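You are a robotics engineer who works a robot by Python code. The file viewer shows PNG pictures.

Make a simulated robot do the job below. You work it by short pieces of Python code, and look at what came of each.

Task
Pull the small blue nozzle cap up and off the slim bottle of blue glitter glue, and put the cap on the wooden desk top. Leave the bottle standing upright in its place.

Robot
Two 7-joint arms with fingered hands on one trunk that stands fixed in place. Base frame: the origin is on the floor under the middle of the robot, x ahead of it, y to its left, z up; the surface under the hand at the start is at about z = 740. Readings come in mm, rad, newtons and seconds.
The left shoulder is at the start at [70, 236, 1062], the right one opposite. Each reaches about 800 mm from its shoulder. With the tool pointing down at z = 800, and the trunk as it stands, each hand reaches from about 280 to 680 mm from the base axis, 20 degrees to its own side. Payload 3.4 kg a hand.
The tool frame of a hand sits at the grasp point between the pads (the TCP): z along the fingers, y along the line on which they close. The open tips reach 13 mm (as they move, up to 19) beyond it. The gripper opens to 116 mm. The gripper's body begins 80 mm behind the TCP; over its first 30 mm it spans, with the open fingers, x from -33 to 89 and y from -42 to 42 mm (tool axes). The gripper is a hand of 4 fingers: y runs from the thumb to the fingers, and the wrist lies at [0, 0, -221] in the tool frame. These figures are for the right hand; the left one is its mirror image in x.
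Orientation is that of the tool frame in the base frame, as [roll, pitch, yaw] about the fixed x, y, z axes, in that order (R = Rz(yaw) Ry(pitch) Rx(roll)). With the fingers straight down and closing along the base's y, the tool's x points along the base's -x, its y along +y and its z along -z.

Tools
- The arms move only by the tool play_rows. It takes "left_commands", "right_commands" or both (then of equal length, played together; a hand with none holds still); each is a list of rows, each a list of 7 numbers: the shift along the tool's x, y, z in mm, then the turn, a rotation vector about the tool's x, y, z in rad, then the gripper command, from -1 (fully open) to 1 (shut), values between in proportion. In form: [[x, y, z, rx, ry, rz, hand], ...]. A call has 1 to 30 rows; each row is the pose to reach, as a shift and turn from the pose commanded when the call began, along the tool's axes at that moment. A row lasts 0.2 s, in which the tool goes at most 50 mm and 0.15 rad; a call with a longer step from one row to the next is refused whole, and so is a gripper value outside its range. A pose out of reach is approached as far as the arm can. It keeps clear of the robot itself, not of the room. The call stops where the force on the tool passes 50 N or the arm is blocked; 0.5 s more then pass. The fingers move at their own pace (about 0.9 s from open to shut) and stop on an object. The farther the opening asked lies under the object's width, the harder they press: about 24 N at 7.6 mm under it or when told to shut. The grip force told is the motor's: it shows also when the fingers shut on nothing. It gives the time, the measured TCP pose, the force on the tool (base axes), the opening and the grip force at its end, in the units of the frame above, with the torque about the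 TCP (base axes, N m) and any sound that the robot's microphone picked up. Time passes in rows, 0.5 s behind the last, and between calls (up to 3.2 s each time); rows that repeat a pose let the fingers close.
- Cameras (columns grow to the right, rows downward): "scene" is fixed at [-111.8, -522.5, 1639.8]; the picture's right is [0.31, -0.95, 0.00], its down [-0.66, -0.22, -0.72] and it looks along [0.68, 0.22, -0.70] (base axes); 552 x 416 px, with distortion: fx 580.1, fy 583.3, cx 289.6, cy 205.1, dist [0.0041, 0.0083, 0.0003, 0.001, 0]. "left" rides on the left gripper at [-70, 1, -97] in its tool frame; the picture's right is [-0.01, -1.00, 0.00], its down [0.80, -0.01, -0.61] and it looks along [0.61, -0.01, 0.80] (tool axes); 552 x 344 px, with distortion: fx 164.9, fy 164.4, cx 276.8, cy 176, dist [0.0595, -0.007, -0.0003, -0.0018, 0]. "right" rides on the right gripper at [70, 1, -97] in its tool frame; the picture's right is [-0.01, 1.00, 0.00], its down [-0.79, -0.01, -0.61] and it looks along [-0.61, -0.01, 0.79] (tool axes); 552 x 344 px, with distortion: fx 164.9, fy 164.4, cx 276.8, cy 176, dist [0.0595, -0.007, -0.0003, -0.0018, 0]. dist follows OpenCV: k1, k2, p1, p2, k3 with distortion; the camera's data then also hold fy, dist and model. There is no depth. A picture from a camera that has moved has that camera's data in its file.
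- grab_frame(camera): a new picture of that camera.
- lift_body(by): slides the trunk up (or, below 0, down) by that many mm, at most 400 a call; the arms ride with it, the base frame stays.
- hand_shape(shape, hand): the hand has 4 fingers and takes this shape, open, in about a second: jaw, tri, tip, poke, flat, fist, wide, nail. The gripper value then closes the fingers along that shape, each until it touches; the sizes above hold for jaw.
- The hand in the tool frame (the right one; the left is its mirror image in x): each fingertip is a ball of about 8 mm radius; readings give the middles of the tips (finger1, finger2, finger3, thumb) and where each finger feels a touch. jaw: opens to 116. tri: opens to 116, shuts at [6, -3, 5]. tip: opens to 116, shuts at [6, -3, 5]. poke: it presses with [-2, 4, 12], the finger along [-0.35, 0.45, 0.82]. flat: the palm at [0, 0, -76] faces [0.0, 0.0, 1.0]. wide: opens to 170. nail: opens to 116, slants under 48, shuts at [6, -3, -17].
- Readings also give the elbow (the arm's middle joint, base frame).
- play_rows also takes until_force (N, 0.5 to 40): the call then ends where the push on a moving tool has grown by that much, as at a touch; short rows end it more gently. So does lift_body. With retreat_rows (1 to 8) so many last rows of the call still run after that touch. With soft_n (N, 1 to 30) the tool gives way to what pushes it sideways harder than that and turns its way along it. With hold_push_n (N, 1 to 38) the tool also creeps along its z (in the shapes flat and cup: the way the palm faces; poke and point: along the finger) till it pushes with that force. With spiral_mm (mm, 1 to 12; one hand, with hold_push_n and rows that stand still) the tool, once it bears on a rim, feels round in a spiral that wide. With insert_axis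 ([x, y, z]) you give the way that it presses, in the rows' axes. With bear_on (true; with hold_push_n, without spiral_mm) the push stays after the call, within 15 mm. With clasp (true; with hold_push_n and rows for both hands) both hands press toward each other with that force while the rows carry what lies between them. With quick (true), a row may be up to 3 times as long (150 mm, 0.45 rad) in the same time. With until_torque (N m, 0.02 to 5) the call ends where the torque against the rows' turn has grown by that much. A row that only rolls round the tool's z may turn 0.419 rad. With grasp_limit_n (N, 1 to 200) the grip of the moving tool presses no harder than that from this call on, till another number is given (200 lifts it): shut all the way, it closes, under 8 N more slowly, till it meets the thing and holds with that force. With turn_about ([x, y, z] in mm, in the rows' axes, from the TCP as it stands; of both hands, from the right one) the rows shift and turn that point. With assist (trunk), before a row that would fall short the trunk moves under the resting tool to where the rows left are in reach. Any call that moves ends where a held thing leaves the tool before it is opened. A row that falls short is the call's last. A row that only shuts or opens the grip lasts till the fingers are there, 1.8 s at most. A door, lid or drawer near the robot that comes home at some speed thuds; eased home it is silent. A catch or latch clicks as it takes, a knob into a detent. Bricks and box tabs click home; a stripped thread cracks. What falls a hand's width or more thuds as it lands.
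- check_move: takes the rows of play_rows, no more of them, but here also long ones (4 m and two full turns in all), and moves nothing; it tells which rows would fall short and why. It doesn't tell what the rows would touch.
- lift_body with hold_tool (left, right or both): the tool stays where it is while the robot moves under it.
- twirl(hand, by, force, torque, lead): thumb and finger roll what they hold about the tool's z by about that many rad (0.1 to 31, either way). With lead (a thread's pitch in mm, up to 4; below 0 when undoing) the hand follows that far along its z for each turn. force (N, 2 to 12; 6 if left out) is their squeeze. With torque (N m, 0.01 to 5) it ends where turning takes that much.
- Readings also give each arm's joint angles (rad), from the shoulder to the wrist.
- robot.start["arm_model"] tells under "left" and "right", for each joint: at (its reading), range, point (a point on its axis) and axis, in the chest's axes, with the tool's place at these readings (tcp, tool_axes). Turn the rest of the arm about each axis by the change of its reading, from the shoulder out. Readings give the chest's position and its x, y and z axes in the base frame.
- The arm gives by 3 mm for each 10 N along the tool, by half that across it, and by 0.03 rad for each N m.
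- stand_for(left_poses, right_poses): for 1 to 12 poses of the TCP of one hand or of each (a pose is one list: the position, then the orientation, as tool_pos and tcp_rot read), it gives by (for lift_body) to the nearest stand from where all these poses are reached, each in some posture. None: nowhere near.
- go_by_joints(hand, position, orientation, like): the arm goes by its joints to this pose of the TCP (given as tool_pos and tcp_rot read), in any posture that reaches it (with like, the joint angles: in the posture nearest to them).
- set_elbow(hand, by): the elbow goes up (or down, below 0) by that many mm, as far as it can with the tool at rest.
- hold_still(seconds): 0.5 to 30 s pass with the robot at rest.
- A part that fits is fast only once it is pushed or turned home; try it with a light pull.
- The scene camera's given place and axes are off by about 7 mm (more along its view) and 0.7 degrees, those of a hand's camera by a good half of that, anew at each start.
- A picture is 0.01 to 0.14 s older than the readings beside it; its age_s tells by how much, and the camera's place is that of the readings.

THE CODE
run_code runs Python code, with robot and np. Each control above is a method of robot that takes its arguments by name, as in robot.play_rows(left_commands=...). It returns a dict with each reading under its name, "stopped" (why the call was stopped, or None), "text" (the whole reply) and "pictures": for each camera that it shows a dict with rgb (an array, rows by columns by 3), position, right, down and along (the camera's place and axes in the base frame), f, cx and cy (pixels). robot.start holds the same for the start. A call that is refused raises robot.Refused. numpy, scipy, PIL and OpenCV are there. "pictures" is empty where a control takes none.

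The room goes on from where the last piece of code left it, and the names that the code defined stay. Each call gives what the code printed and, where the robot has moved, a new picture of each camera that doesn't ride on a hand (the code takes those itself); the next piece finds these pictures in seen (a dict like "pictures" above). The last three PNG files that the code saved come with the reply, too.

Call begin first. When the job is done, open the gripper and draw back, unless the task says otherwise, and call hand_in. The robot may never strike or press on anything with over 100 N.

Request:
begin()

```text
The code runs in /workdir/runs/start0.
time: 0.0
left_tool_pos: [521.5, -8.8, 1101.4]
left_tcp_rot: [3.14, -0.002, -3.141]
left_ft_force: [-0.9, 0.9, 0.5]
left_wrist_torque: [-0.02, -0.02, -0.01]
left_gripper_width: 115.8
left_finger_force: 0.0
left_shape: jaw
left_fingertips: [[-18.6, 66.3, 4.0], [19.2, 66.6, 5.2], [18.8, -65.6, 5.6], [-19.3, -66.1, 5.7]]
left_joint angles: [2.063, -0.197, -1.438, 0.463, -1.365, 2.009, -0.833]
left_elbow: [300.9, 155.9, 1190.9]
right_tool_pos: [215.6, -672.1, 1028.3]
right_tcp_rot: [3.139, -0.003, 3.141]
right_ft_force: [-0.5, -0.9, -0.2]
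right_wrist_torque: [0.0, -0.03, -0.01]
right_gripper_width: 116.2
right_finger_force: 0.0
right_shape: jaw
right_fingertips: [[19.1, 65.9, 4.9], [-19.0, 65.7, 5.3], [-18.7, -66.4, 4.8], [19.0, -66.0, 5.0]]
right_joint angles: [0.571, 2.283, -0.78, 1.302, -0.99, 1.655, 0.869]
right_elbow: [-0.6, -456.3, 1209.9]
trunk travel left (down, up): [-568.0, 372.0]
chest position: [1.5, -1.3, 1061.4]
chest axes: [[1.0, 0.0002, -0.0019], [-0.0002, 1.0, 0.0022], [0.0019, -0.0022, 1.0]]
at 0 s; pictures: scene
```

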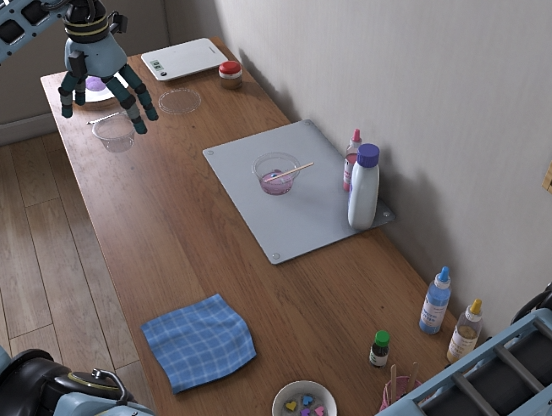

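```python
from PIL import Image
import cv2, json
print(robot.start.keys())
for k,v in robot.start.items():
    if k not in ('pictures','text'): print(k, v)
def save(p,name,scale=2,crop=None):
    im=Image.fromarray(p['rgb'])
    if crop: im=im.crop(crop)
    im=im.resize((int(im.width*scale),int(im.height*scale)),Image.BICUBIC)
    im.save(name)
sc=robot.start['pictures']['scene']
print({k:v for k,v in sc.items() if k!='rgb'})
save(sc,'scene.png',2.5)
for c in ('left','right'):
    r=robot.grab_frame(camera=c)
    p=r['pictures'][c]
    print({k:v for k,v in p.items() if k!='rgb'})
    save(p,c+'.png',2)
```

```text
dict_keys(['stopped', 'text', 'time', 'left_tool_pos', 'left_tcp_rot', 'left_ft_force', 'left_wrist_torque', 'left_gripper_width', 'left_finger_force', 'left_shape', 'left_fingertips', 'left_joint angles', 'left_elbow', 'right_tool_pos', 'right_tcp_rot', 'right_ft_force', 'right_wrist_torque', 'right_gripper_width', 'right_finger_force', 'right_shape', 'right_fingertips', 'right_joint angles', 'right_elbow', 'trunk travel left (down, up)', 'chest position', 'chest axes', 'pictures', 'arm_model'])
stopped None
time 0.0
left_tool_pos [521.5, -8.8, 1101.4]
left_tcp_rot [3.14, -0.002, -3.141]
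left_ft_force [-0.9, 0.9, 0.5]
left_wrist_torque [-0.02, -0.02, -0.01]
left_gripper_width 115.8
left_finger_force 0.0
left_shape jaw
left_fingertips [[-18.6, 66.3, 4.0], [19.2, 66.6, 5.2], [18.8, -65.6, 5.6], [-19.3, -66.1, 5.7]]
left_joint angles [2.063, -0.197, -1.438, 0.463, -1.365, 2.009, -0.833]
left_elbow [300.9, 155.9, 1190.9]
right_tool_pos [215.6, -672.1, 1028.3]
right_tcp_rot [3.139, -0.003, 3.141]
right_ft_force [-0.5, -0.9, -0.2]
right_wrist_torque [0.0, -0.03, -0.01]
right_gripper_width 116.2
right_finger_force 0.0
right_shape jaw
right_fingertips [[19.1, 65.9, 4.9], [-19.0, 65.7, 5.3], [-18.7, -66.4, 4.8], [19.0, -66.0, 5.0]]
right_joint angles [0.571, 2.283, -0.78, 1.302, -0.99, 1.655, 0.869]
right_elbow [-0.6, -456.3, 1209.9]
trunk travel left (down, up) [-568.0, 372.0]
chest position [1.5, -1.3, 1061.4]
chest axes [[1.0, 0.0002, -0.0019], [-0.0002, 1.0, 0.0022], [0.0019, -0.0022, 1.0]]
arm_model {'left': {'at': [2.06263, -0.19775, -1.43798, 0.46164, -1.36537, 2.00905, -0.83235], 'range': [[-1.15192, 2.96706], [-0.40143, 2.56563], [-2.56563, 2.56563], [0.03491, 2.51327], [-2.86234, 2.86234], [-2.00713, 2.00713], [-3.00197, 3.00197]], 'point': [[68.0, 171.6, -0.2], [68.0, 238.5, -0.3], [138.9, 222.4, 37.8], [297.5, 157.1, 127.6], [379.4, 120.5, 174.5], [517.4, -4.9, 262.9], [517.6, -5.1, 207.9]], 'axis': [[0.0, -1.0, 0.0022], [-0.4739, 0.002, 0.8806], [-0.8634, 0.1955, -0.4651], [0.4468, -0.1318, -0.8849], [-0.6687, 0.6079, -0.4282], [0.673, 0.7396, -0.0008], [-0.0025, 0.0034, 1.0]], 'slides': [False, False, False, False, False, False, False], 'tcp': [518.0, -5.7, 41.4], 'tool_axes': [[-1.0, -0.0002, -0.0025], [-0.0002, 1.0, -0.0034], [0.0025, -0.0034, -1.0]]}, 'right': {'at': [0.5709, 2.28254, -0.77929, 1.30271, -0.9903, 1.65405, 0.869], 'range': [[-1.15192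, 2.96706], [-0.40143, 2.56563], [-2.56563, 2.56563], [0.03491, 2.51327], [-2.86234, 2.86234], [-2.00713, 2.00713], [-3.00197, 3.00197]], 'point': [[68.0, -166.8, 0.6], [68.0, -233.7, 0.7], [39.0, -295.8, 45.9], [-3.4, -453.6, 149.6], [54.0, -533.5, 173.8], [211.0, -666.2, 191.8], [211.2, -666.4, 136.8]], 'axis': [[0.0, -1.0, 0.0022], [-0.8405, -0.0012, -0.5419], [-0.354, -0.756, 0.5507], [0.2988, 0.4665, 0.8325], [0.7608, -0.643, 0.0873], [0.6456, 0.7637, -0.0009], [0.0025, -0.0034, -1.0]], 'slides': [False, False, False, False, False, False, False], 'tcp': [211.6, -667.0, -29.6], 'tool_axes': [[-1.0, 0.0, -0.0025], [0.0, 1.0, -0.0034], [0.0025, -0.0034, -1.0]]}}
{'position': array([-111.8, -522.5, 1639.8]), 'right': array([ 0.3101, -0.9507,  0.    ]), 'down': array([-0.6642, -0.2166, -0.7155]), 'along': array([ 0.6802,  0.2218, -0.6987]), 'f': 580.1, 'cx': 289.6, 'cy': 205.1, 'fy': 583.3, 'dist': array([0.0041, 0.0083, 0.0003, 0.001 , 0.    ]), 'model': 'radial', 'age_s': 0.08}
{'position': array([ 592.2,   -9.2, 1197.3]), 'right': array([ 8.2e-03, -1.0e+00, -2.0e-04]), 'down': array([-0.7944, -0.0067,  0.6073]), 'along': array([-0.6073, -0.0049, -0.7945]), 'f': 164.9, 'cx': 276.8, 'cy': 176.0, 'fy': 164.4, 'dist': array([ 0.0595, -0.007 , -0.0003, -0.0018,  0.    ]), 'model': 'radial', 'age_s': 0.021}
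{'position': array([ 146.7, -671.1, 1126.8]), 'right': array([0.0071, 1.    , 0.0014]), 'down': array([ 0.7954, -0.0065,  0.6061]), 'along': array([ 0.6061, -0.0032, -0.7954]), 'f': 164.9, 'cx': 276.8, 'cy': 176.0, 'fy': 164.4, 'dist': array([ 0.0595, -0.007 , -0.0003, -0.0018,  0.    ]), 'model': 'radial', 'age_s': 0.027}
at 0 s; pictures: scene.png, left.png, right.png
```

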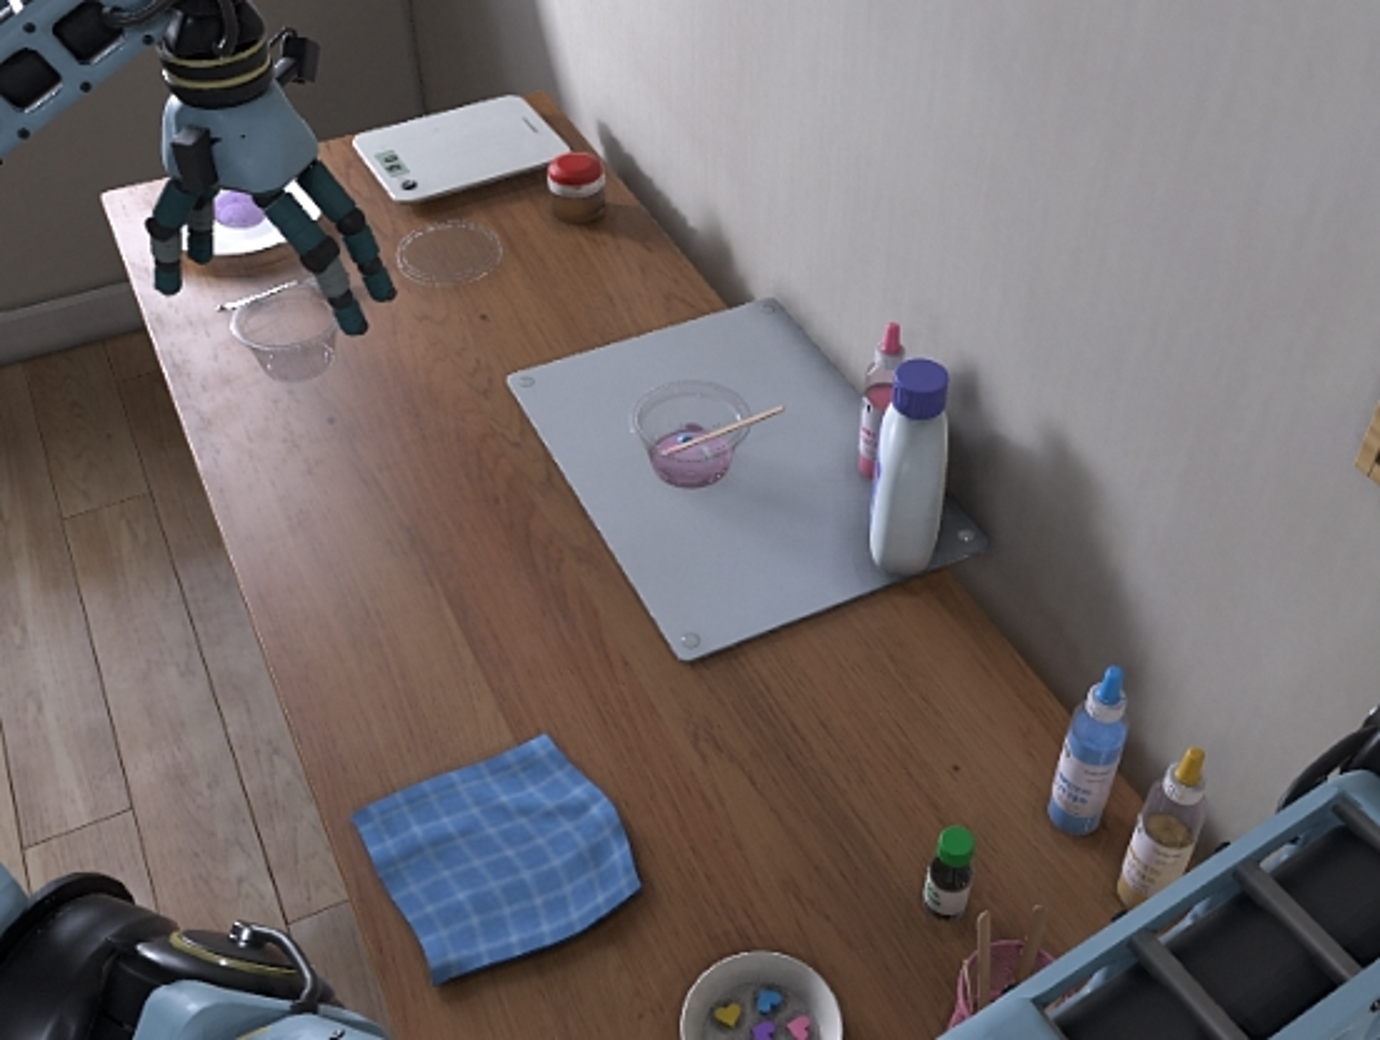

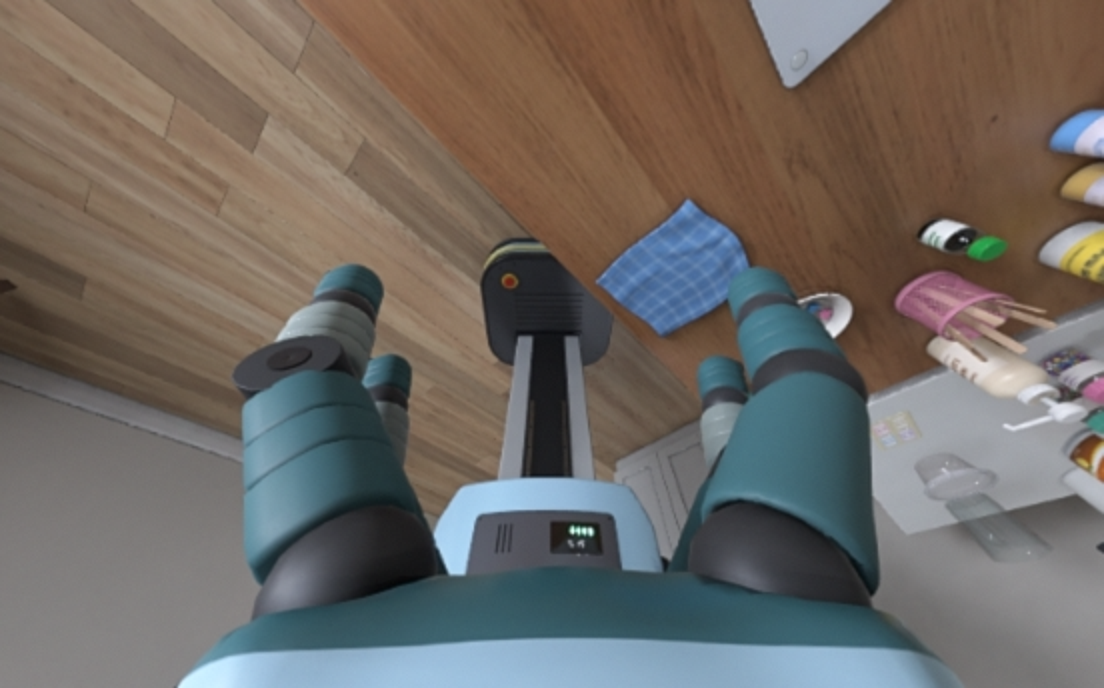

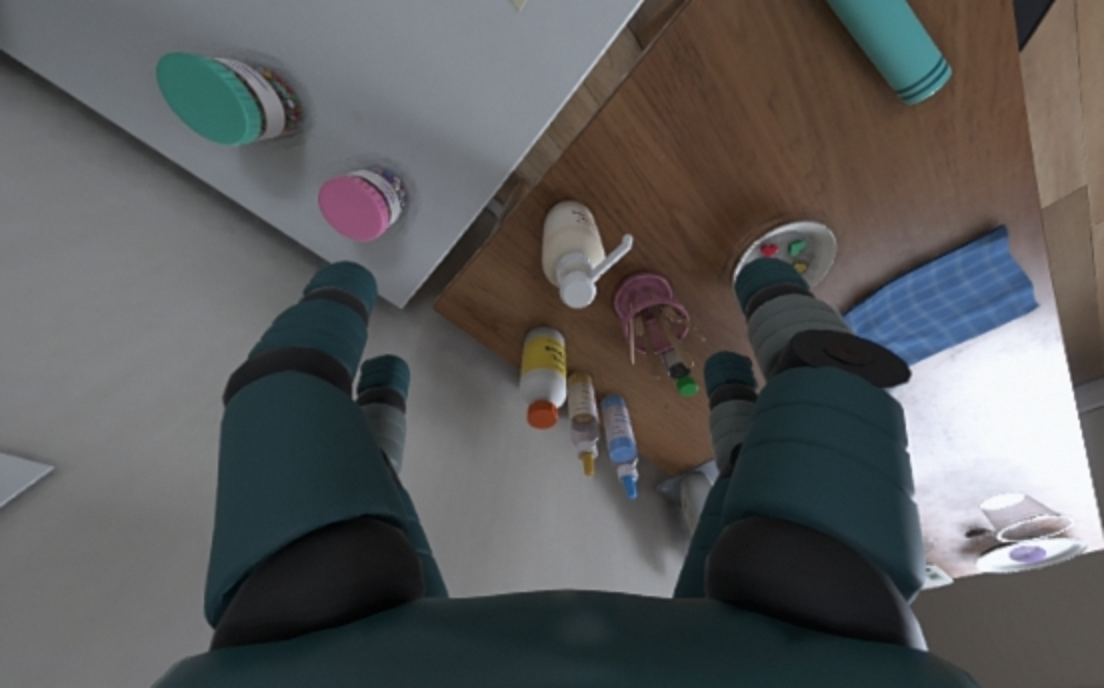

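```python
from scipy.spatial.transform import Rotation as Rot
np.set_printoptions(precision=3,suppress=True,linewidth=160)
def K(p): return np.array([[p['f'],0,p['cx']],[0,p.get('fy',p['f']),p['cy']],[0,0,1]])
def ray(p,u,v):
    xy=cv2.undistortPointsIter(np.array([[[u,v]]],float),K(p),np.array(p['dist'],float),None,None,(cv2.TERM_CRITERIA_COUNT|cv2.TERM_CRITERIA_EPS,100,1e-9))[0,0]
    d=np.array(p['right'])*xy[0]+np.array(p['down'])*xy[1]+np.array(p['along'])
    return np.array(p['position'],float),d/np.linalg.norm(d)
def onz(p,u,v,z):
    o,d=ray(p,u,v); return o+d*(z-o[2])/d[2]
def proj(p,X):
    X=np.atleast_2d(np.array(X,float))
    Rm=np.array([p['right'],p['down'],p['along']])
    c=(X-np.array(p['position']))@Rm.T
    uv,_=cv2.projectPoints(c,np.zeros(3),np.zeros(3),K(p),np.array(p['dist'],float))
    return uv[:,0]
def tri(*obs):
    A=np.zeros((3,3));b=np.zeros(3);rs=[]
    for p,u,v in obs:
        o,d=ray(p,u,v);M=np.eye(3)-np.outer(d,d);A+=M;b+=M@o;rs.append((o,M))
    X=np.linalg.solve(A,b)
    return X,[round(float(np.linalg.norm(M@(X-o))),1) for o,M in rs]
R0=robot.grab_frame(camera='right')['pictures']['right']
L0=robot.grab_frame(camera='left')['pictures']['left']
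S0=sc
def s(u,v): return (S0,u/2.5-0.3,v/2.5-0.3)
def rr(u,v): return (R0,u/2-.25,v/2-.25)
def ll(u,v): return (L0,u/2-.25,v/2-.25)
print('blue cap top',tri(s(1113,668),rr(632,496)))
print('yellow cap top',tri(s(1194,750),rr(589,474)))
print('green top',tri(s(956,838),rr(688,388),ll(995,247)))
print('cloth corner',tri(s(543,736),ll(690,200)))
print('mat corner',tri(s(683,660),ll(789,88)))
print('cloth corner',tri(s(352,818),ll(597,283),rr(1038,305)))
for n,uv in dict(bluebase=(1073,818),yelbase=(1145,890),green=(945,905),backedge1=(1150,800),backedge2=(960,580),backedge3=(720,300),backcorner=(540,92),fr1=(103,192),fr2=(380,1000),white=(902,555)).items():
    print(n,onz(*s(*uv),740))
for n,uv in dict(corner=(435,307),edge=(690,0),orange=(543,345),yel=(580,383),blue=(613,403),pump=(570,225),cup=(642,295),teal=(925,80)).items():
    print(n,onz(*rr(*uv),740))
save(S0,'a.png',6,(360,250,520,400))
save(R0,'b.png',6,(240,90,380,260))
```

```text
blue cap top (array([ 548.802, -575.036,  901.158]), [0.3, 0.3])
yellow cap top (array([ 497.18 , -631.789,  902.958]), [0.5, 0.5])
green top (array([ 448.802, -500.35 ,  812.335]), [0.9, 2.9, 2.0])
cloth corner (array([ 488.55 , -181.133,  742.608]), [0.9, 0.9])
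mat corner (array([ 594.386, -256.46 ,  739.148]), [0.4, 0.4])
cloth corner (array([374.411, -75.405, 742.162]), [3.0, 1.2, 3.6])
bluebase [ 541.924 -576.957  740.   ]
yelbase [ 498.191 -633.513  740.   ]
green [ 442.963 -502.748  740.   ]
backedge1 [ 575.254 -628.633  740.   ]
backedge2 [ 749.726 -451.367  740.   ]
backedge3 [1064.462 -133.687  740.   ]
backcorner [1411.39   219.483  740.   ]
fr1 [1041.971  603.871  740.   ]
fr2 [ 257.894 -161.887  740.   ]
white [ 763.145 -397.992  740.   ]
corner [ 364.371 -829.365  740.   ]
edge [  92.934 -562.775  740.   ]
orange [ 427.609 -688.64   740.   ]
yel [ 502.784 -631.999  740.   ]
blue [ 548.343 -575.241  740.   ]
pump [ 259.827 -653.287  740.   ]
cup [ 348.423 -558.002  740.   ]
teal [ 147.289 -349.168  740.   ]
at 0 s; pictures: a.png, b.png
```

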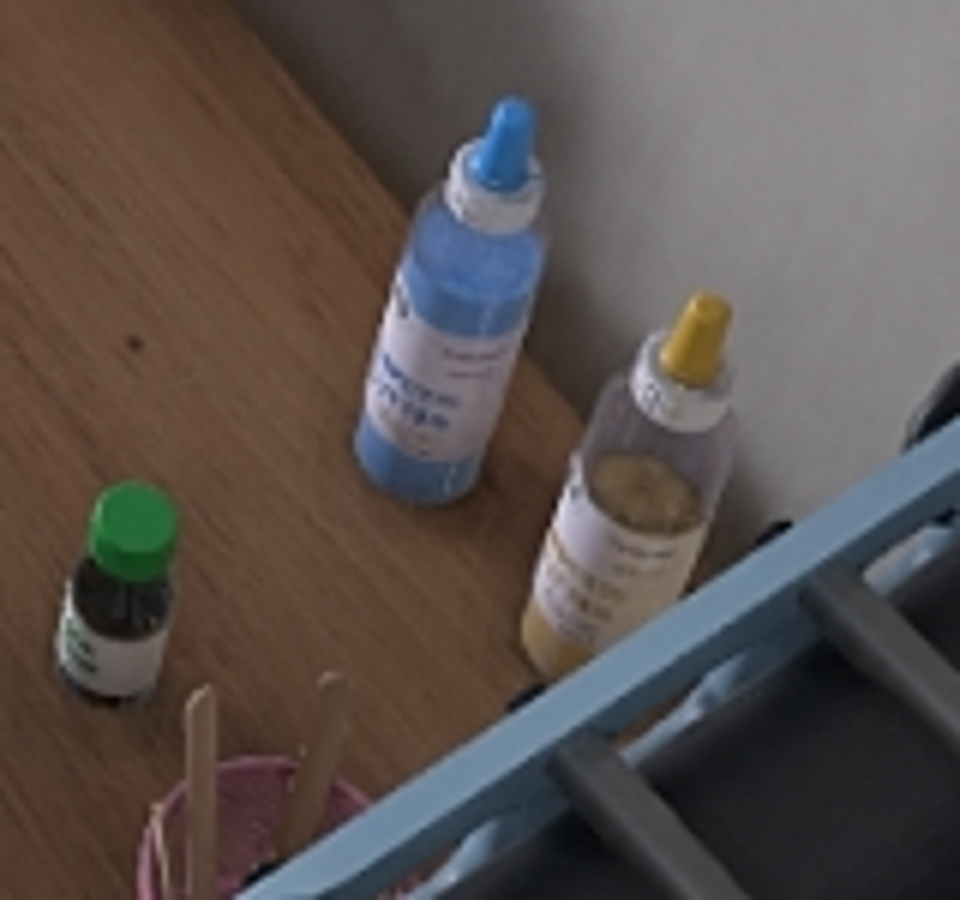

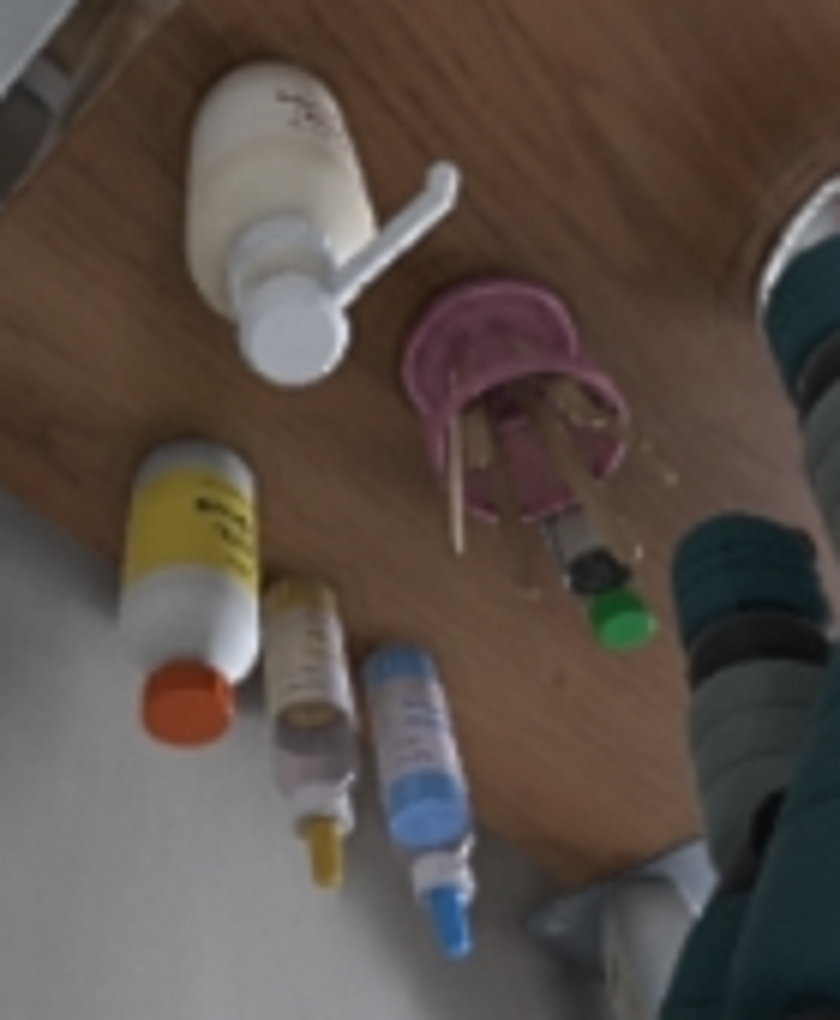

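```python
last=dict(robot.start)
def upd(r):
    global last
    last.update({k:v for k,v in r.items() if k!='pictures'}); return r
def pose(h):
    return np.array(last[h+'_tool_pos'],float), Rot.from_euler('xyz',last[h+'_tcp_rot']).as_matrix()
def show(r,h):
    print('stopped',r.get('stopped'),'t',r.get('time'))
    for k in r:
        if k.startswith(h+'_') or 'sound' in k or 'touch' in k: print('  ',k,r[k])
def still(h,g,n=3,**kw):
    return upd(robot.play_rows(**{h+'_commands':[[0,0,0,0,0,0,g]]*n},**kw))
r=upd(robot.hand_shape(shape='tip',hand='right')); print(r['text'])
r=still('right',0.4,5); show(r,'right')
save(robot.grab_frame(camera='right')['pictures']['right'],'a.png',2)
r=upd(robot.hand_shape(shape='tri',hand='right')); show(r,'right')
r=still('right',0.4,5); show(r,'right')
save(robot.grab_frame(camera='right')['pictures']['right'],'b.png',2)
nW=np.array([.7071,-.7071,0]); tW=np.array([.7071,.7071,0]); up=np.array([0,0,1.])
def Rtilt(az,tilt,flip=False):
    d=np.array([np.cos(np.radians(az)),np.sin(np.radians(az)),0]);a=np.radians(tilt)
    z=np.sin(a)*d-np.cos(a)*up; x=-np.cos(a)*d-np.sin(a)*up
    if flip: x=-x
    return np.column_stack([x,np.cross(z,x),z])
def eul(R): return [float(a) for a in Rot.from_matrix(R).as_euler('xyz')]
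for tilt in (0,15,30):
    print(tilt,robot.stand_for(right_poses=[[548,-575,z]+eul(Rtilt(-45,tilt)) for z in (885,950)])['text'])
```

```text
time: 0.9
left_tool_pos: [521.8, -8.9, 1101.2]
left_tcp_rot: [3.14, -0.002, -3.141]
left_ft_force: [0.5, -0.7, -0.1]
left_wrist_torque: [-0.01, 0.0, -0.02]
left_gripper_width: 115.8
left_finger_force: 0.0
left_shape: jaw
left_fingertips: [[-18.6, 66.3, 4.0], [19.2, 66.6, 5.2], [18.8, -65.6, 5.6], [-19.3, -66.1, 5.7]]
left_joint angles: [2.063, -0.202, -1.44, 0.452, -1.367, 2.011, -0.838]
left_elbow: [297.1, 154.0, 1189.8]
right_tool_pos: [215.0, -671.7, 1027.6]
right_tcp_rot: [3.139, -0.003, 3.141]
right_ft_force: [0.1, -0.2, -0.7]
right_wrist_torque: [-0.03, 0.01, 0.02]
right_gripper_width: 116.2
right_finger_force: 0.1
right_shape: tip
right_fingertips: [[19.1, 65.9, 4.9], [-19.0, 65.7, 5.3], [-18.7, -66.4, 4.8], [19.0, -66.0, 5.0]]
right_joint angles: [0.569, 2.281, -0.778, 1.299, -0.99, 1.656, 0.867]
right_elbow: [-0.8, -456.5, 1209.7]
trunk travel left (down, up): [-568.0, 372.0]
chest position: [1.5, -1.3, 1061.4]
chest axes: [[1.0, 0.0, -0.0019], [0.0, 1.0, 0.0022], [0.0019, -0.0022, 1.0]]
stopped None t 4.0
   right_tool_pos [213.2, -669.6, 1029.4]
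   right_tcp_rot [3.139, -0.003, 3.141]
   right_ft_force [0.0, 0.6, 0.9]
   right_mean force [-0.06, 0.09, -0.1]
   right_wrist_torque [-0.02, 0.02, 0.0]
   right_gripper_width 34.4
   right_finger_force 0.1
   right_shape tip
   right_fingertips [[19.0, 26.2, 4.0], [-19.5, 25.5, 4.3], [-18.4, -26.1, 4.9], [19.3, -24.3, 5.5]]
   right_joint angles [0.574, 2.288, -0.78, 1.307, -0.988, 1.656, 0.869]
   right_elbow [0.2, -457.0, 1209.0]
stopped None t 4.9
   right_tool_pos [213.3, -669.6, 1029.3]
   right_tcp_rot [3.139, -0.003, 3.141]
   right_ft_force [0.0, 1.3, 0.2]
   right_wrist_torque [0.02, 0.0, -0.01]
   right_gripper_width 113.8
   right_finger_force 0.0
   right_shape tri
   right_fingertips [[19.2, 65.4, 4.9], [-18.9, 64.8, 4.9], [-18.7, -64.8, 5.3], [19.2, -65.6, 4.2]]
   right_joint angles [0.574, 2.288, -0.78, 1.307, -0.988, 1.656, 0.869]
   right_elbow [0.2, -457.0, 1209.0]
stopped None t 7.5
   right_tool_pos [213.3, -669.6, 1029.3]
   right_tcp_rot [3.139, -0.003, 3.141]
   right_ft_force [-0.1, 0.0, -0.4]
   right_mean force [0.08, -0.1, -0.02]
   right_wrist_torque [0.04, -0.01, -0.01]
   right_gripper_width 34.9
   right_finger_force 0.0
   right_shape tri
   right_fingertips [[19.0, 24.7, 4.1], [-19.3, 24.9, 4.0], [-19.0, -24.9, 4.2], [19.1, -24.7, 4.5]]
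   right_joint angles [0.574, 2.288, -0.78, 1.307, -0.988, 1.656, 0.869]
   right_elbow [0.2, -457.0, 1209.0]
0 by: None
15 by: 100.0
30 by: 0.0
at 7 s; pictures: scene, a.png, b.png
```

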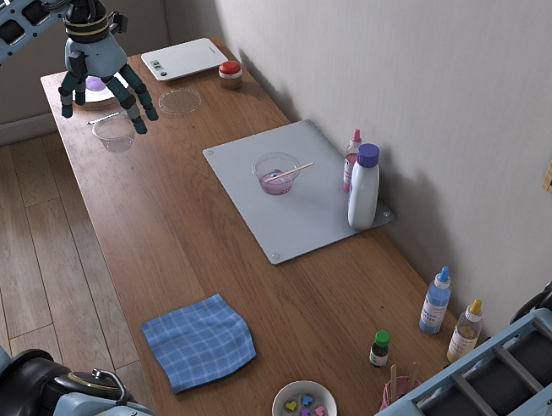

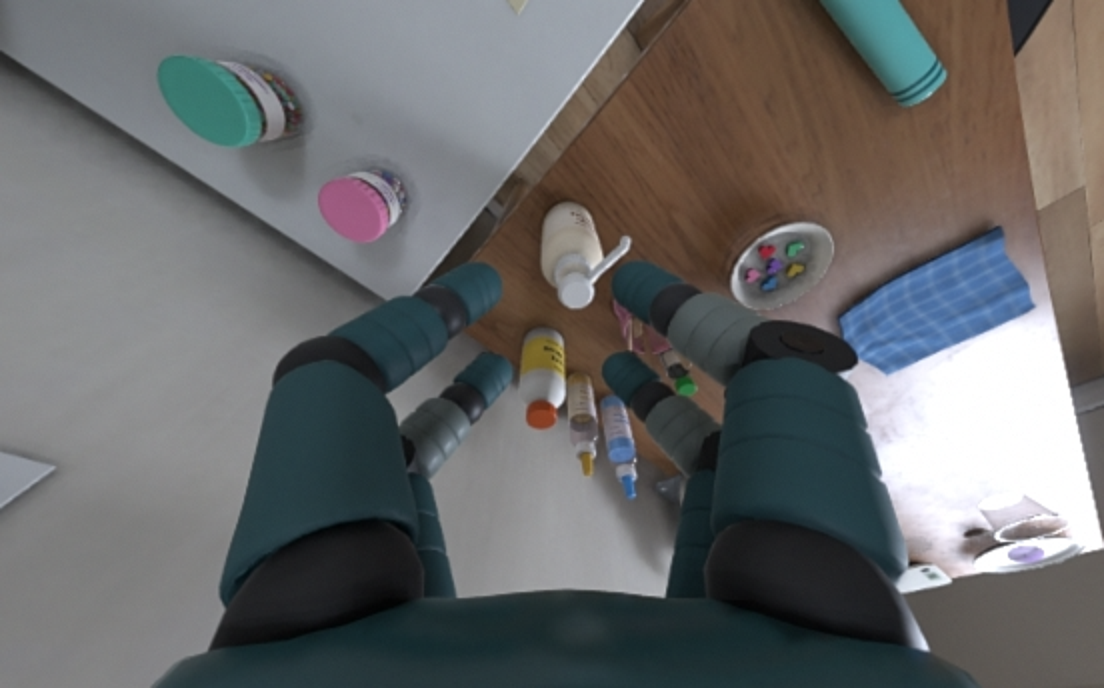

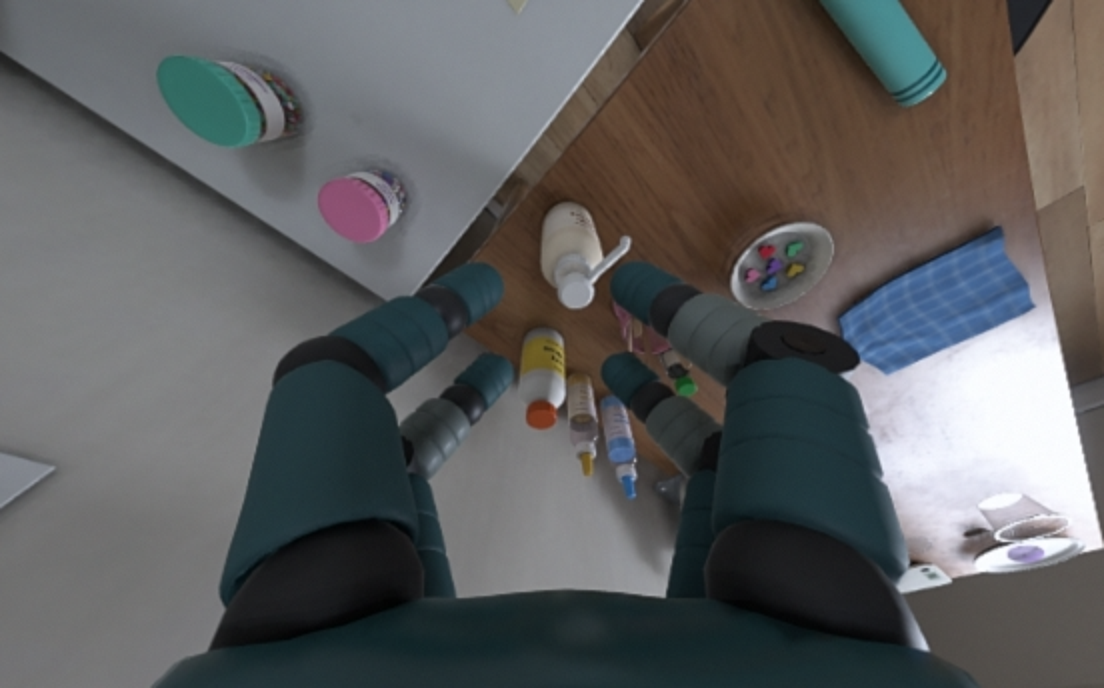

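```python
ims=[]
for shp in ('tri','tip'):
    upd(robot.hand_shape(shape=shp,hand='right'))
    for g in (0.5,0.6,0.7,0.8,0.9,1.0):
        r=still('right',g,3); print(shp,g,r['right_gripper_width'],r['right_finger_force'],r['right_fingertips'])
        if g in (0.7,1.0): ims.append(robot.grab_frame(camera='right')['pictures']['right']['rgb'])
Image.fromarray(np.vstack([np.hstack(ims[:2]),np.hstack(ims[2:])])).save('a.png')
print(r['text'])
```

```text
tri 0.5 29.3 0.0 [[18.5, 21.6, 4.4], [-19.0, 21.9, 3.6], [-19.2, -21.8, 4.0], [19.2, -22.6, 5.2]]
tri 0.6 22.3 0.1 [[19.2, 19.3, 4.3], [-18.2, 18.7, 4.5], [-19.2, -19.3, 3.6], [19.5, -19.8, 4.9]]
tri 0.7 16.9 0.0 [[19.4, 16.6, 3.5], [-18.8, 17.3, 3.7], [-19.3, -17.3, 4.2], [19.5, -16.1, 5.1]]
tri 0.8 12.6 0.0 [[18.2, 13.2, 4.9], [-18.7, 12.6, 3.3], [-18.8, -13.5, 3.6], [19.1, -13.7, 3.9]]
tri 0.9 5.7 0.1 [[19.6, 9.2, 4.6], [-20.0, 10.1, 4.3], [-19.3, -10.0, 3.7], [18.9, -10.9, 4.7]]
tri 1.0 0.0 24.2 [[19.1, 4.8, 4.0], [-18.6, 4.5, 4.0], [-18.8, -5.3, 4.0], [18.8, -3.9, 3.8]]
tip 0.5 29.0 0.0 [[19.9, 21.9, 5.2], [-18.5, 22.6, 4.7], [-18.7, -21.5, 4.7], [18.4, -23.6, 4.4]]
tip 0.6 23.2 0.1 [[19.2, 18.5, 4.0], [-18.5, 18.3, 4.0], [-18.9, -17.2, 4.2], [18.0, -18.7, 4.4]]
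tip 0.7 16.9 0.1 [[19.0, 16.1, 3.5], [-18.7, 15.6, 5.4], [-19.3, -15.9, 4.3], [18.5, -15.1, 4.0]]
tip 0.8 10.7 0.1 [[19.0, 12.6, 3.7], [-19.1, 13.2, 5.3], [-18.6, -13.2, 4.9], [19.3, -13.7, 5.0]]
tip 0.9 6.4 0.0 [[19.3, 9.2, 4.6], [-17.9, 9.4, 3.5], [-18.9, -10.3, 4.2], [19.4, -10.4, 3.7]]
tip 1.0 0.0 23.8 [[18.8, 5.4, 4.1], [-19.2, 5.8, 3.5], [-18.6, -4.8, 4.4], [18.7, -4.1, 3.1]]
time: 24.4
left_tool_pos: [521.8, -8.7, 1101.2]
left_tcp_rot: [3.14, -0.002, -3.141]
left_ft_force: [-0.4, 0.7, 0.6]
left_mean force: [0.11, -0.07, -0.21]
left_wrist_torque: [-0.02, -0.02, -0.01]
left_gripper_width: 115.8
left_finger_force: 0.1
left_shape: jaw
left_fingertips: [[-18.6, 66.3, 4.0], [19.2, 66.6, 5.2], [18.8, -65.6, 5.6], [-19.3, -66.1, 5.7]]
left_joint angles: [2.063, -0.202, -1.44, 0.452, -1.367, 2.011, -0.838]
left_elbow: [297.1, 154.0, 1189.8]
right_tool_pos: [213.3, -669.6, 1029.3]
right_tcp_rot: [3.139, -0.003, 3.141]
right_ft_force: [-0.2, -0.7, -0.2]
right_mean force: [0.08, 0.08, -0.02]
right_wrist_torque: [0.0, -0.03, 0.02]
right_gripper_width: 0.0
right_finger_force: 23.8
right_shape: tip
right_fingertips: [[18.8, 5.4, 4.1], [-19.2, 5.8, 3.5], [-18.6, -4.8, 4.4], [18.7, -4.1, 3.1]]
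right_joint angles: [0.574, 2.288, -0.78, 1.307, -0.988, 1.656, 0.869]
right_elbow: [0.2, -457.0, 1209.0]
right joints allow a turn about the tool's z of: [2.443, -3.84]
trunk travel left (down, up): [-568.0, 372.0]
chest position: [1.5, -1.3, 1061.4]
chest axes: [[1.0, 0.0, -0.0019], [0.0, 1.0, 0.0022], [0.0019, -0.0022, 1.0]]
at 24 s; pictures: scene, a.png
```

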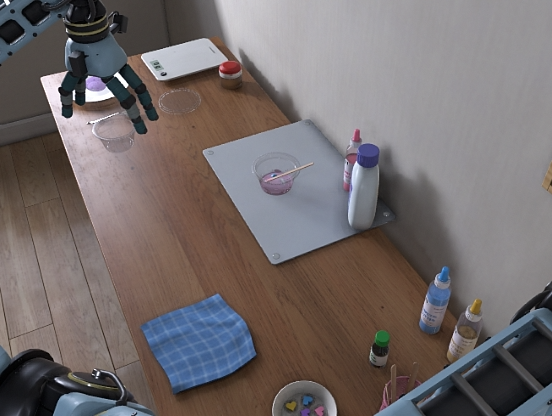

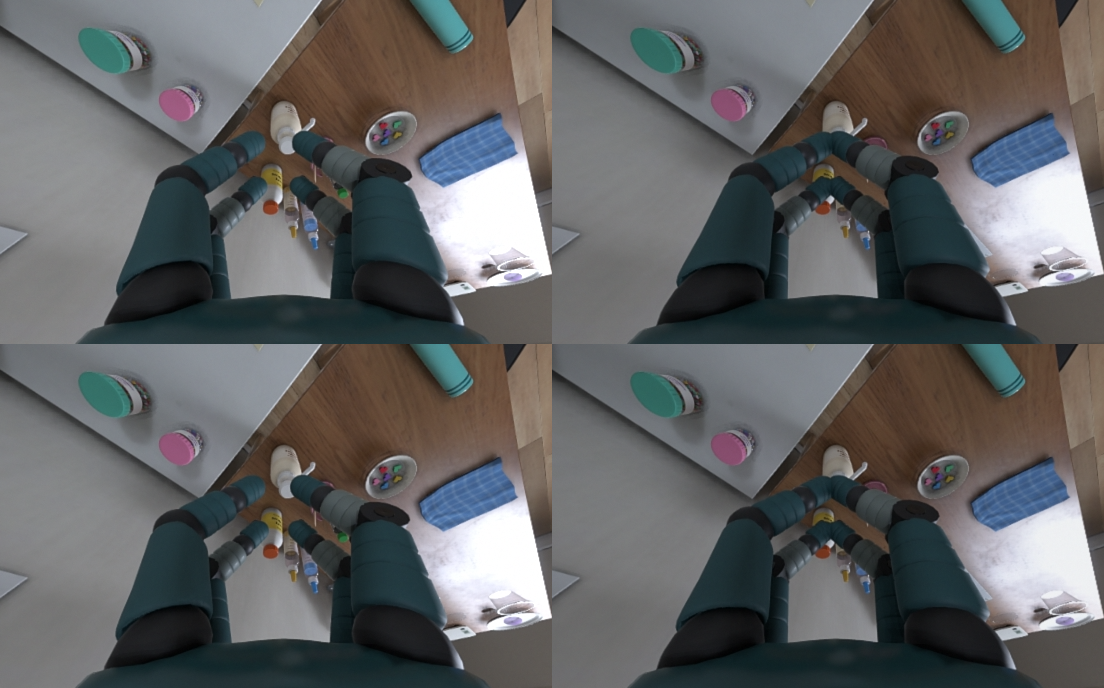

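```python
def onn(p,u,v,n):
    o,d=ray(p,u,v); return o+d*(n-o@nW)/(d@nW)
for n in (750,800,870):
    X=onn(S0,543,184,n); print(n,X,X@tW)
def rows_to(h,P,R,g,step=25,rstep=0.1,hold=0,P0=None,R0=None):
    if P0 is None: P0,R0=pose(h)
    dp=R0.T@(np.array(P,float)-P0); rv=Rot.from_matrix(R0.T@R).as_rotvec()
    n=max(1,int(np.ceil(max(np.linalg.norm(dp)/step,np.linalg.norm(rv)/rstep))))
    rows=[[float(a) for a in np.r_[dp*i/n,rv*i/n,g]] for i in range(1,n+1)]
    return rows+[rows[-1]]*hold
def move(h,P,R,g,step=25,rstep=0.1,hold=0,check=False,**kw):
    rows=rows_to(h,P,R,g,step,rstep,hold)
    if check:
        print(robot.check_move(**{h+'_commands':rows})['text']); return
    r=upd(robot.play_rows(**{h+'_commands':rows},**kw))
    p,Rm=pose(h)
    print(h,'stop',r['stopped'],'pos',p,'err',p-np.array(P),'rerr',Rot.from_matrix(Rm@R.T).as_rotvec(),'F',r[h+'_ft_force'],r.get(h+'_mean force'),'w',r[h+'_gripper_width'],'gf',r[h+'_finger_force'],'elbow',r[h+'_elbow'])
    for k in r:
        if 'sound' in k or 'touch' in k or 'heard' in k: print('  ',k,r[k])
    return r
def grab(c): return robot.grab_frame(camera=c)['pictures'][c]
upd(robot.hand_shape(shape='jaw',hand='right'))
Rg=Rtilt(-45,30)
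cap=np.array([548,-575,901.])
P1=cap-nW*130+up*110
move('right',P1,Rg,0.4,check=True)
```

```text
750 [ 420.957 -639.713 1212.742] -154.68277957821914
800 [ 478.916 -652.465 1166.282] -122.71644285037033
870 [ 560.06  -670.318 1101.237] -77.96357143138196
every row is in reach
right fingertips at the last pose, as now bent (base frame): [[490.0, -433.0, 995.0], [512.0, -457.0, 1014.0], [430.0, -539.0, 1014.0], [404.0, -517.0, 996.0]]
at 25 s; pictures: scene
```

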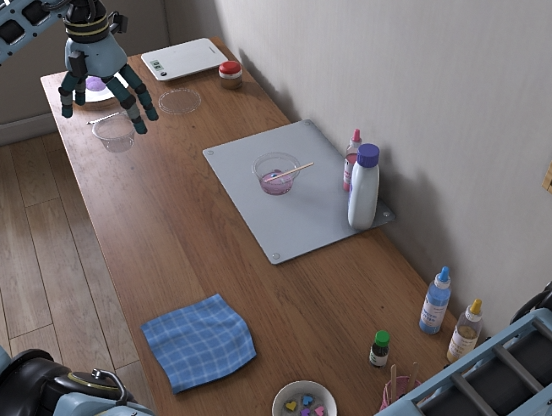

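```python
r=move('right',P1,Rg,0.4,step=20,rstep=0.07,hold=2)
print(r['right_joint angles'])
V1=grab('right'); save(V1,'a.png',2.5)
print(proj(V1,cap))
```

```text
right stop None pos [ 457.6 -483.4 1010.7] err [ 1.523 -0.323 -0.3  ] rerr [-0.002 -0.001  0.001] F [-0.5, 0.4, 0.2] [0.86, 0.38, 0.06] w 33.5 gf 0.1 elbow [78.6, -434.8, 1254.8]
[0.11, 2.347, -0.126, 1.927, -1.314, 1.073, 2.704]
[[275.668 142.799]]
at 29 s; pictures: scene, a.png
```

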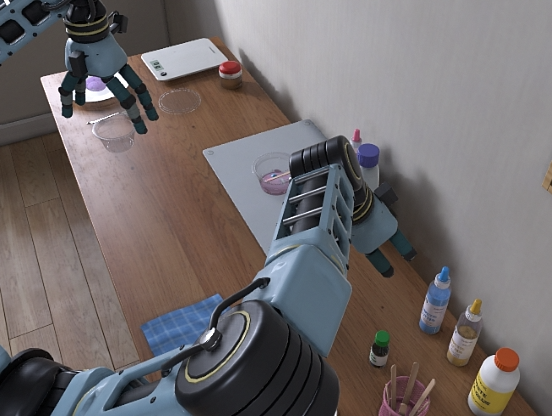

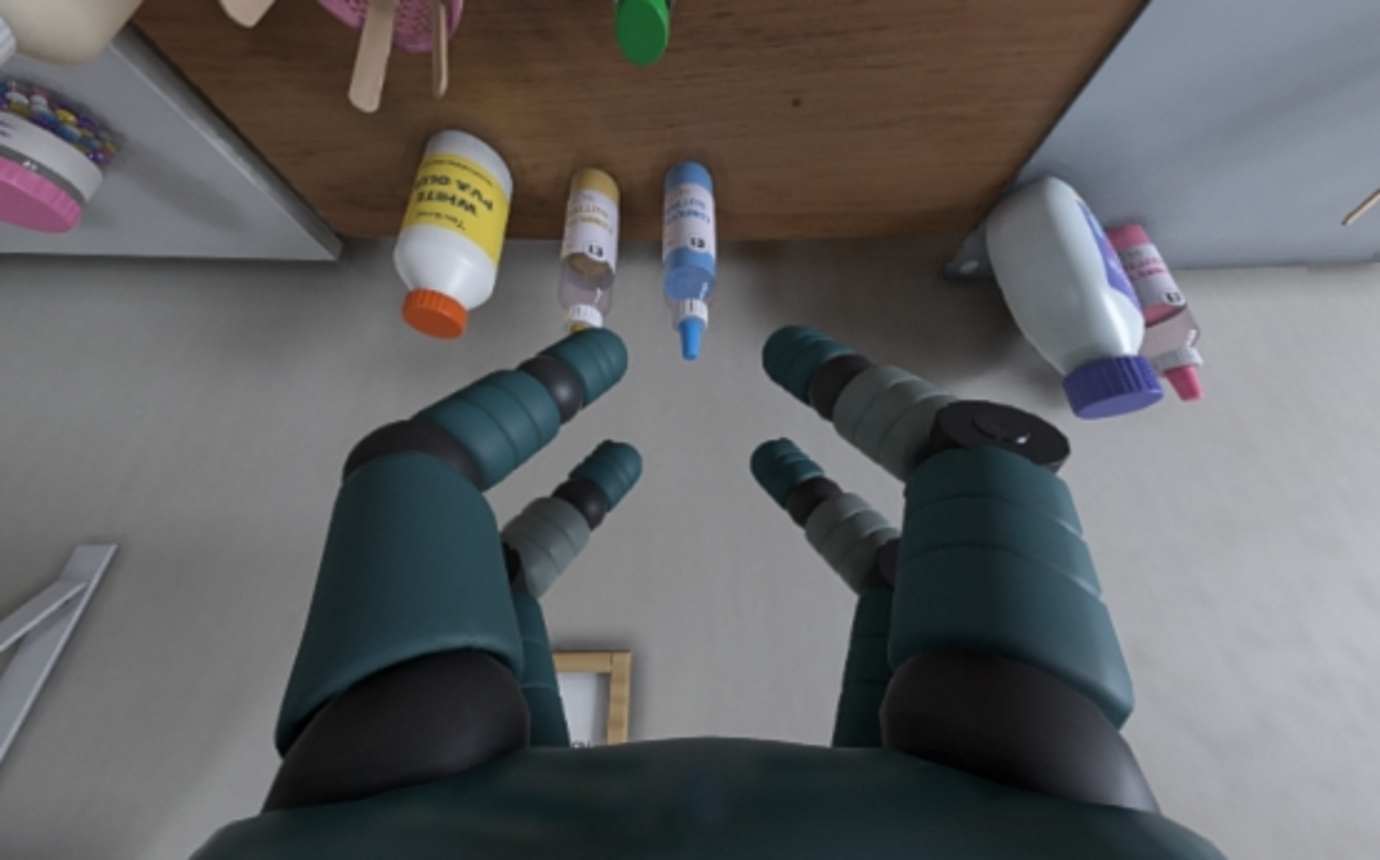

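```python
pin=np.array([19,0,4.5])
def tcp_for(X,R,pt=pin): return np.array(X,float)-R@pt
r=move('right',tcp_for(cap-nW*20+up*55,Rg),Rg,0.3,step=15,hold=2); print(r['right_joint angles'])
V2=grab('right')
r=move('right',tcp_for(cap-nW*55+up*10,Rg),Rg,0.3,step=15,hold=2); print(r['right_joint angles'])
V3=grab('right')
def saver(p,name,scale,crop):
    save(p,name,scale,crop)
save(V2,'a.png',6,(200,40,350,190)); save(V3,'b.png',6,(200,40,350,190)); save(V3,'c.png',2)
print(proj(V2,cap),proj(V3,cap))
```

```text
right stop None pos [ 544.4 -570.6  969.5] err [0.498 0.302 0.103] rerr [-0.001 -0.002  0.001] F [-0.3, -0.1, 0.2] [0.31, -0.62, -0.19] w 39.1 gf 0.1 elbow [164.3, -443.8, 1213.4]
[-0.4, 2.265, 0.08, 1.4, -1.264, 0.963, 2.442]
right stop None pos [ 518.2 -546.2  923.5] err [-0.954 -0.046 -0.897] rerr [-0.    -0.003  0.001] F [-0.1, -0.4, -0.2] [-0.44, 0.55, -0.43] w 39.1 gf 0.0 elbow [147.8, -448.8, 1220.2]
[-0.304, 2.257, -0.058, 1.639, -1.393, 0.855, 2.644]
[[275.102 104.7  ]] [[276.536 165.486]]
at 33 s; pictures: scene, a.png, b.png, c.png
```

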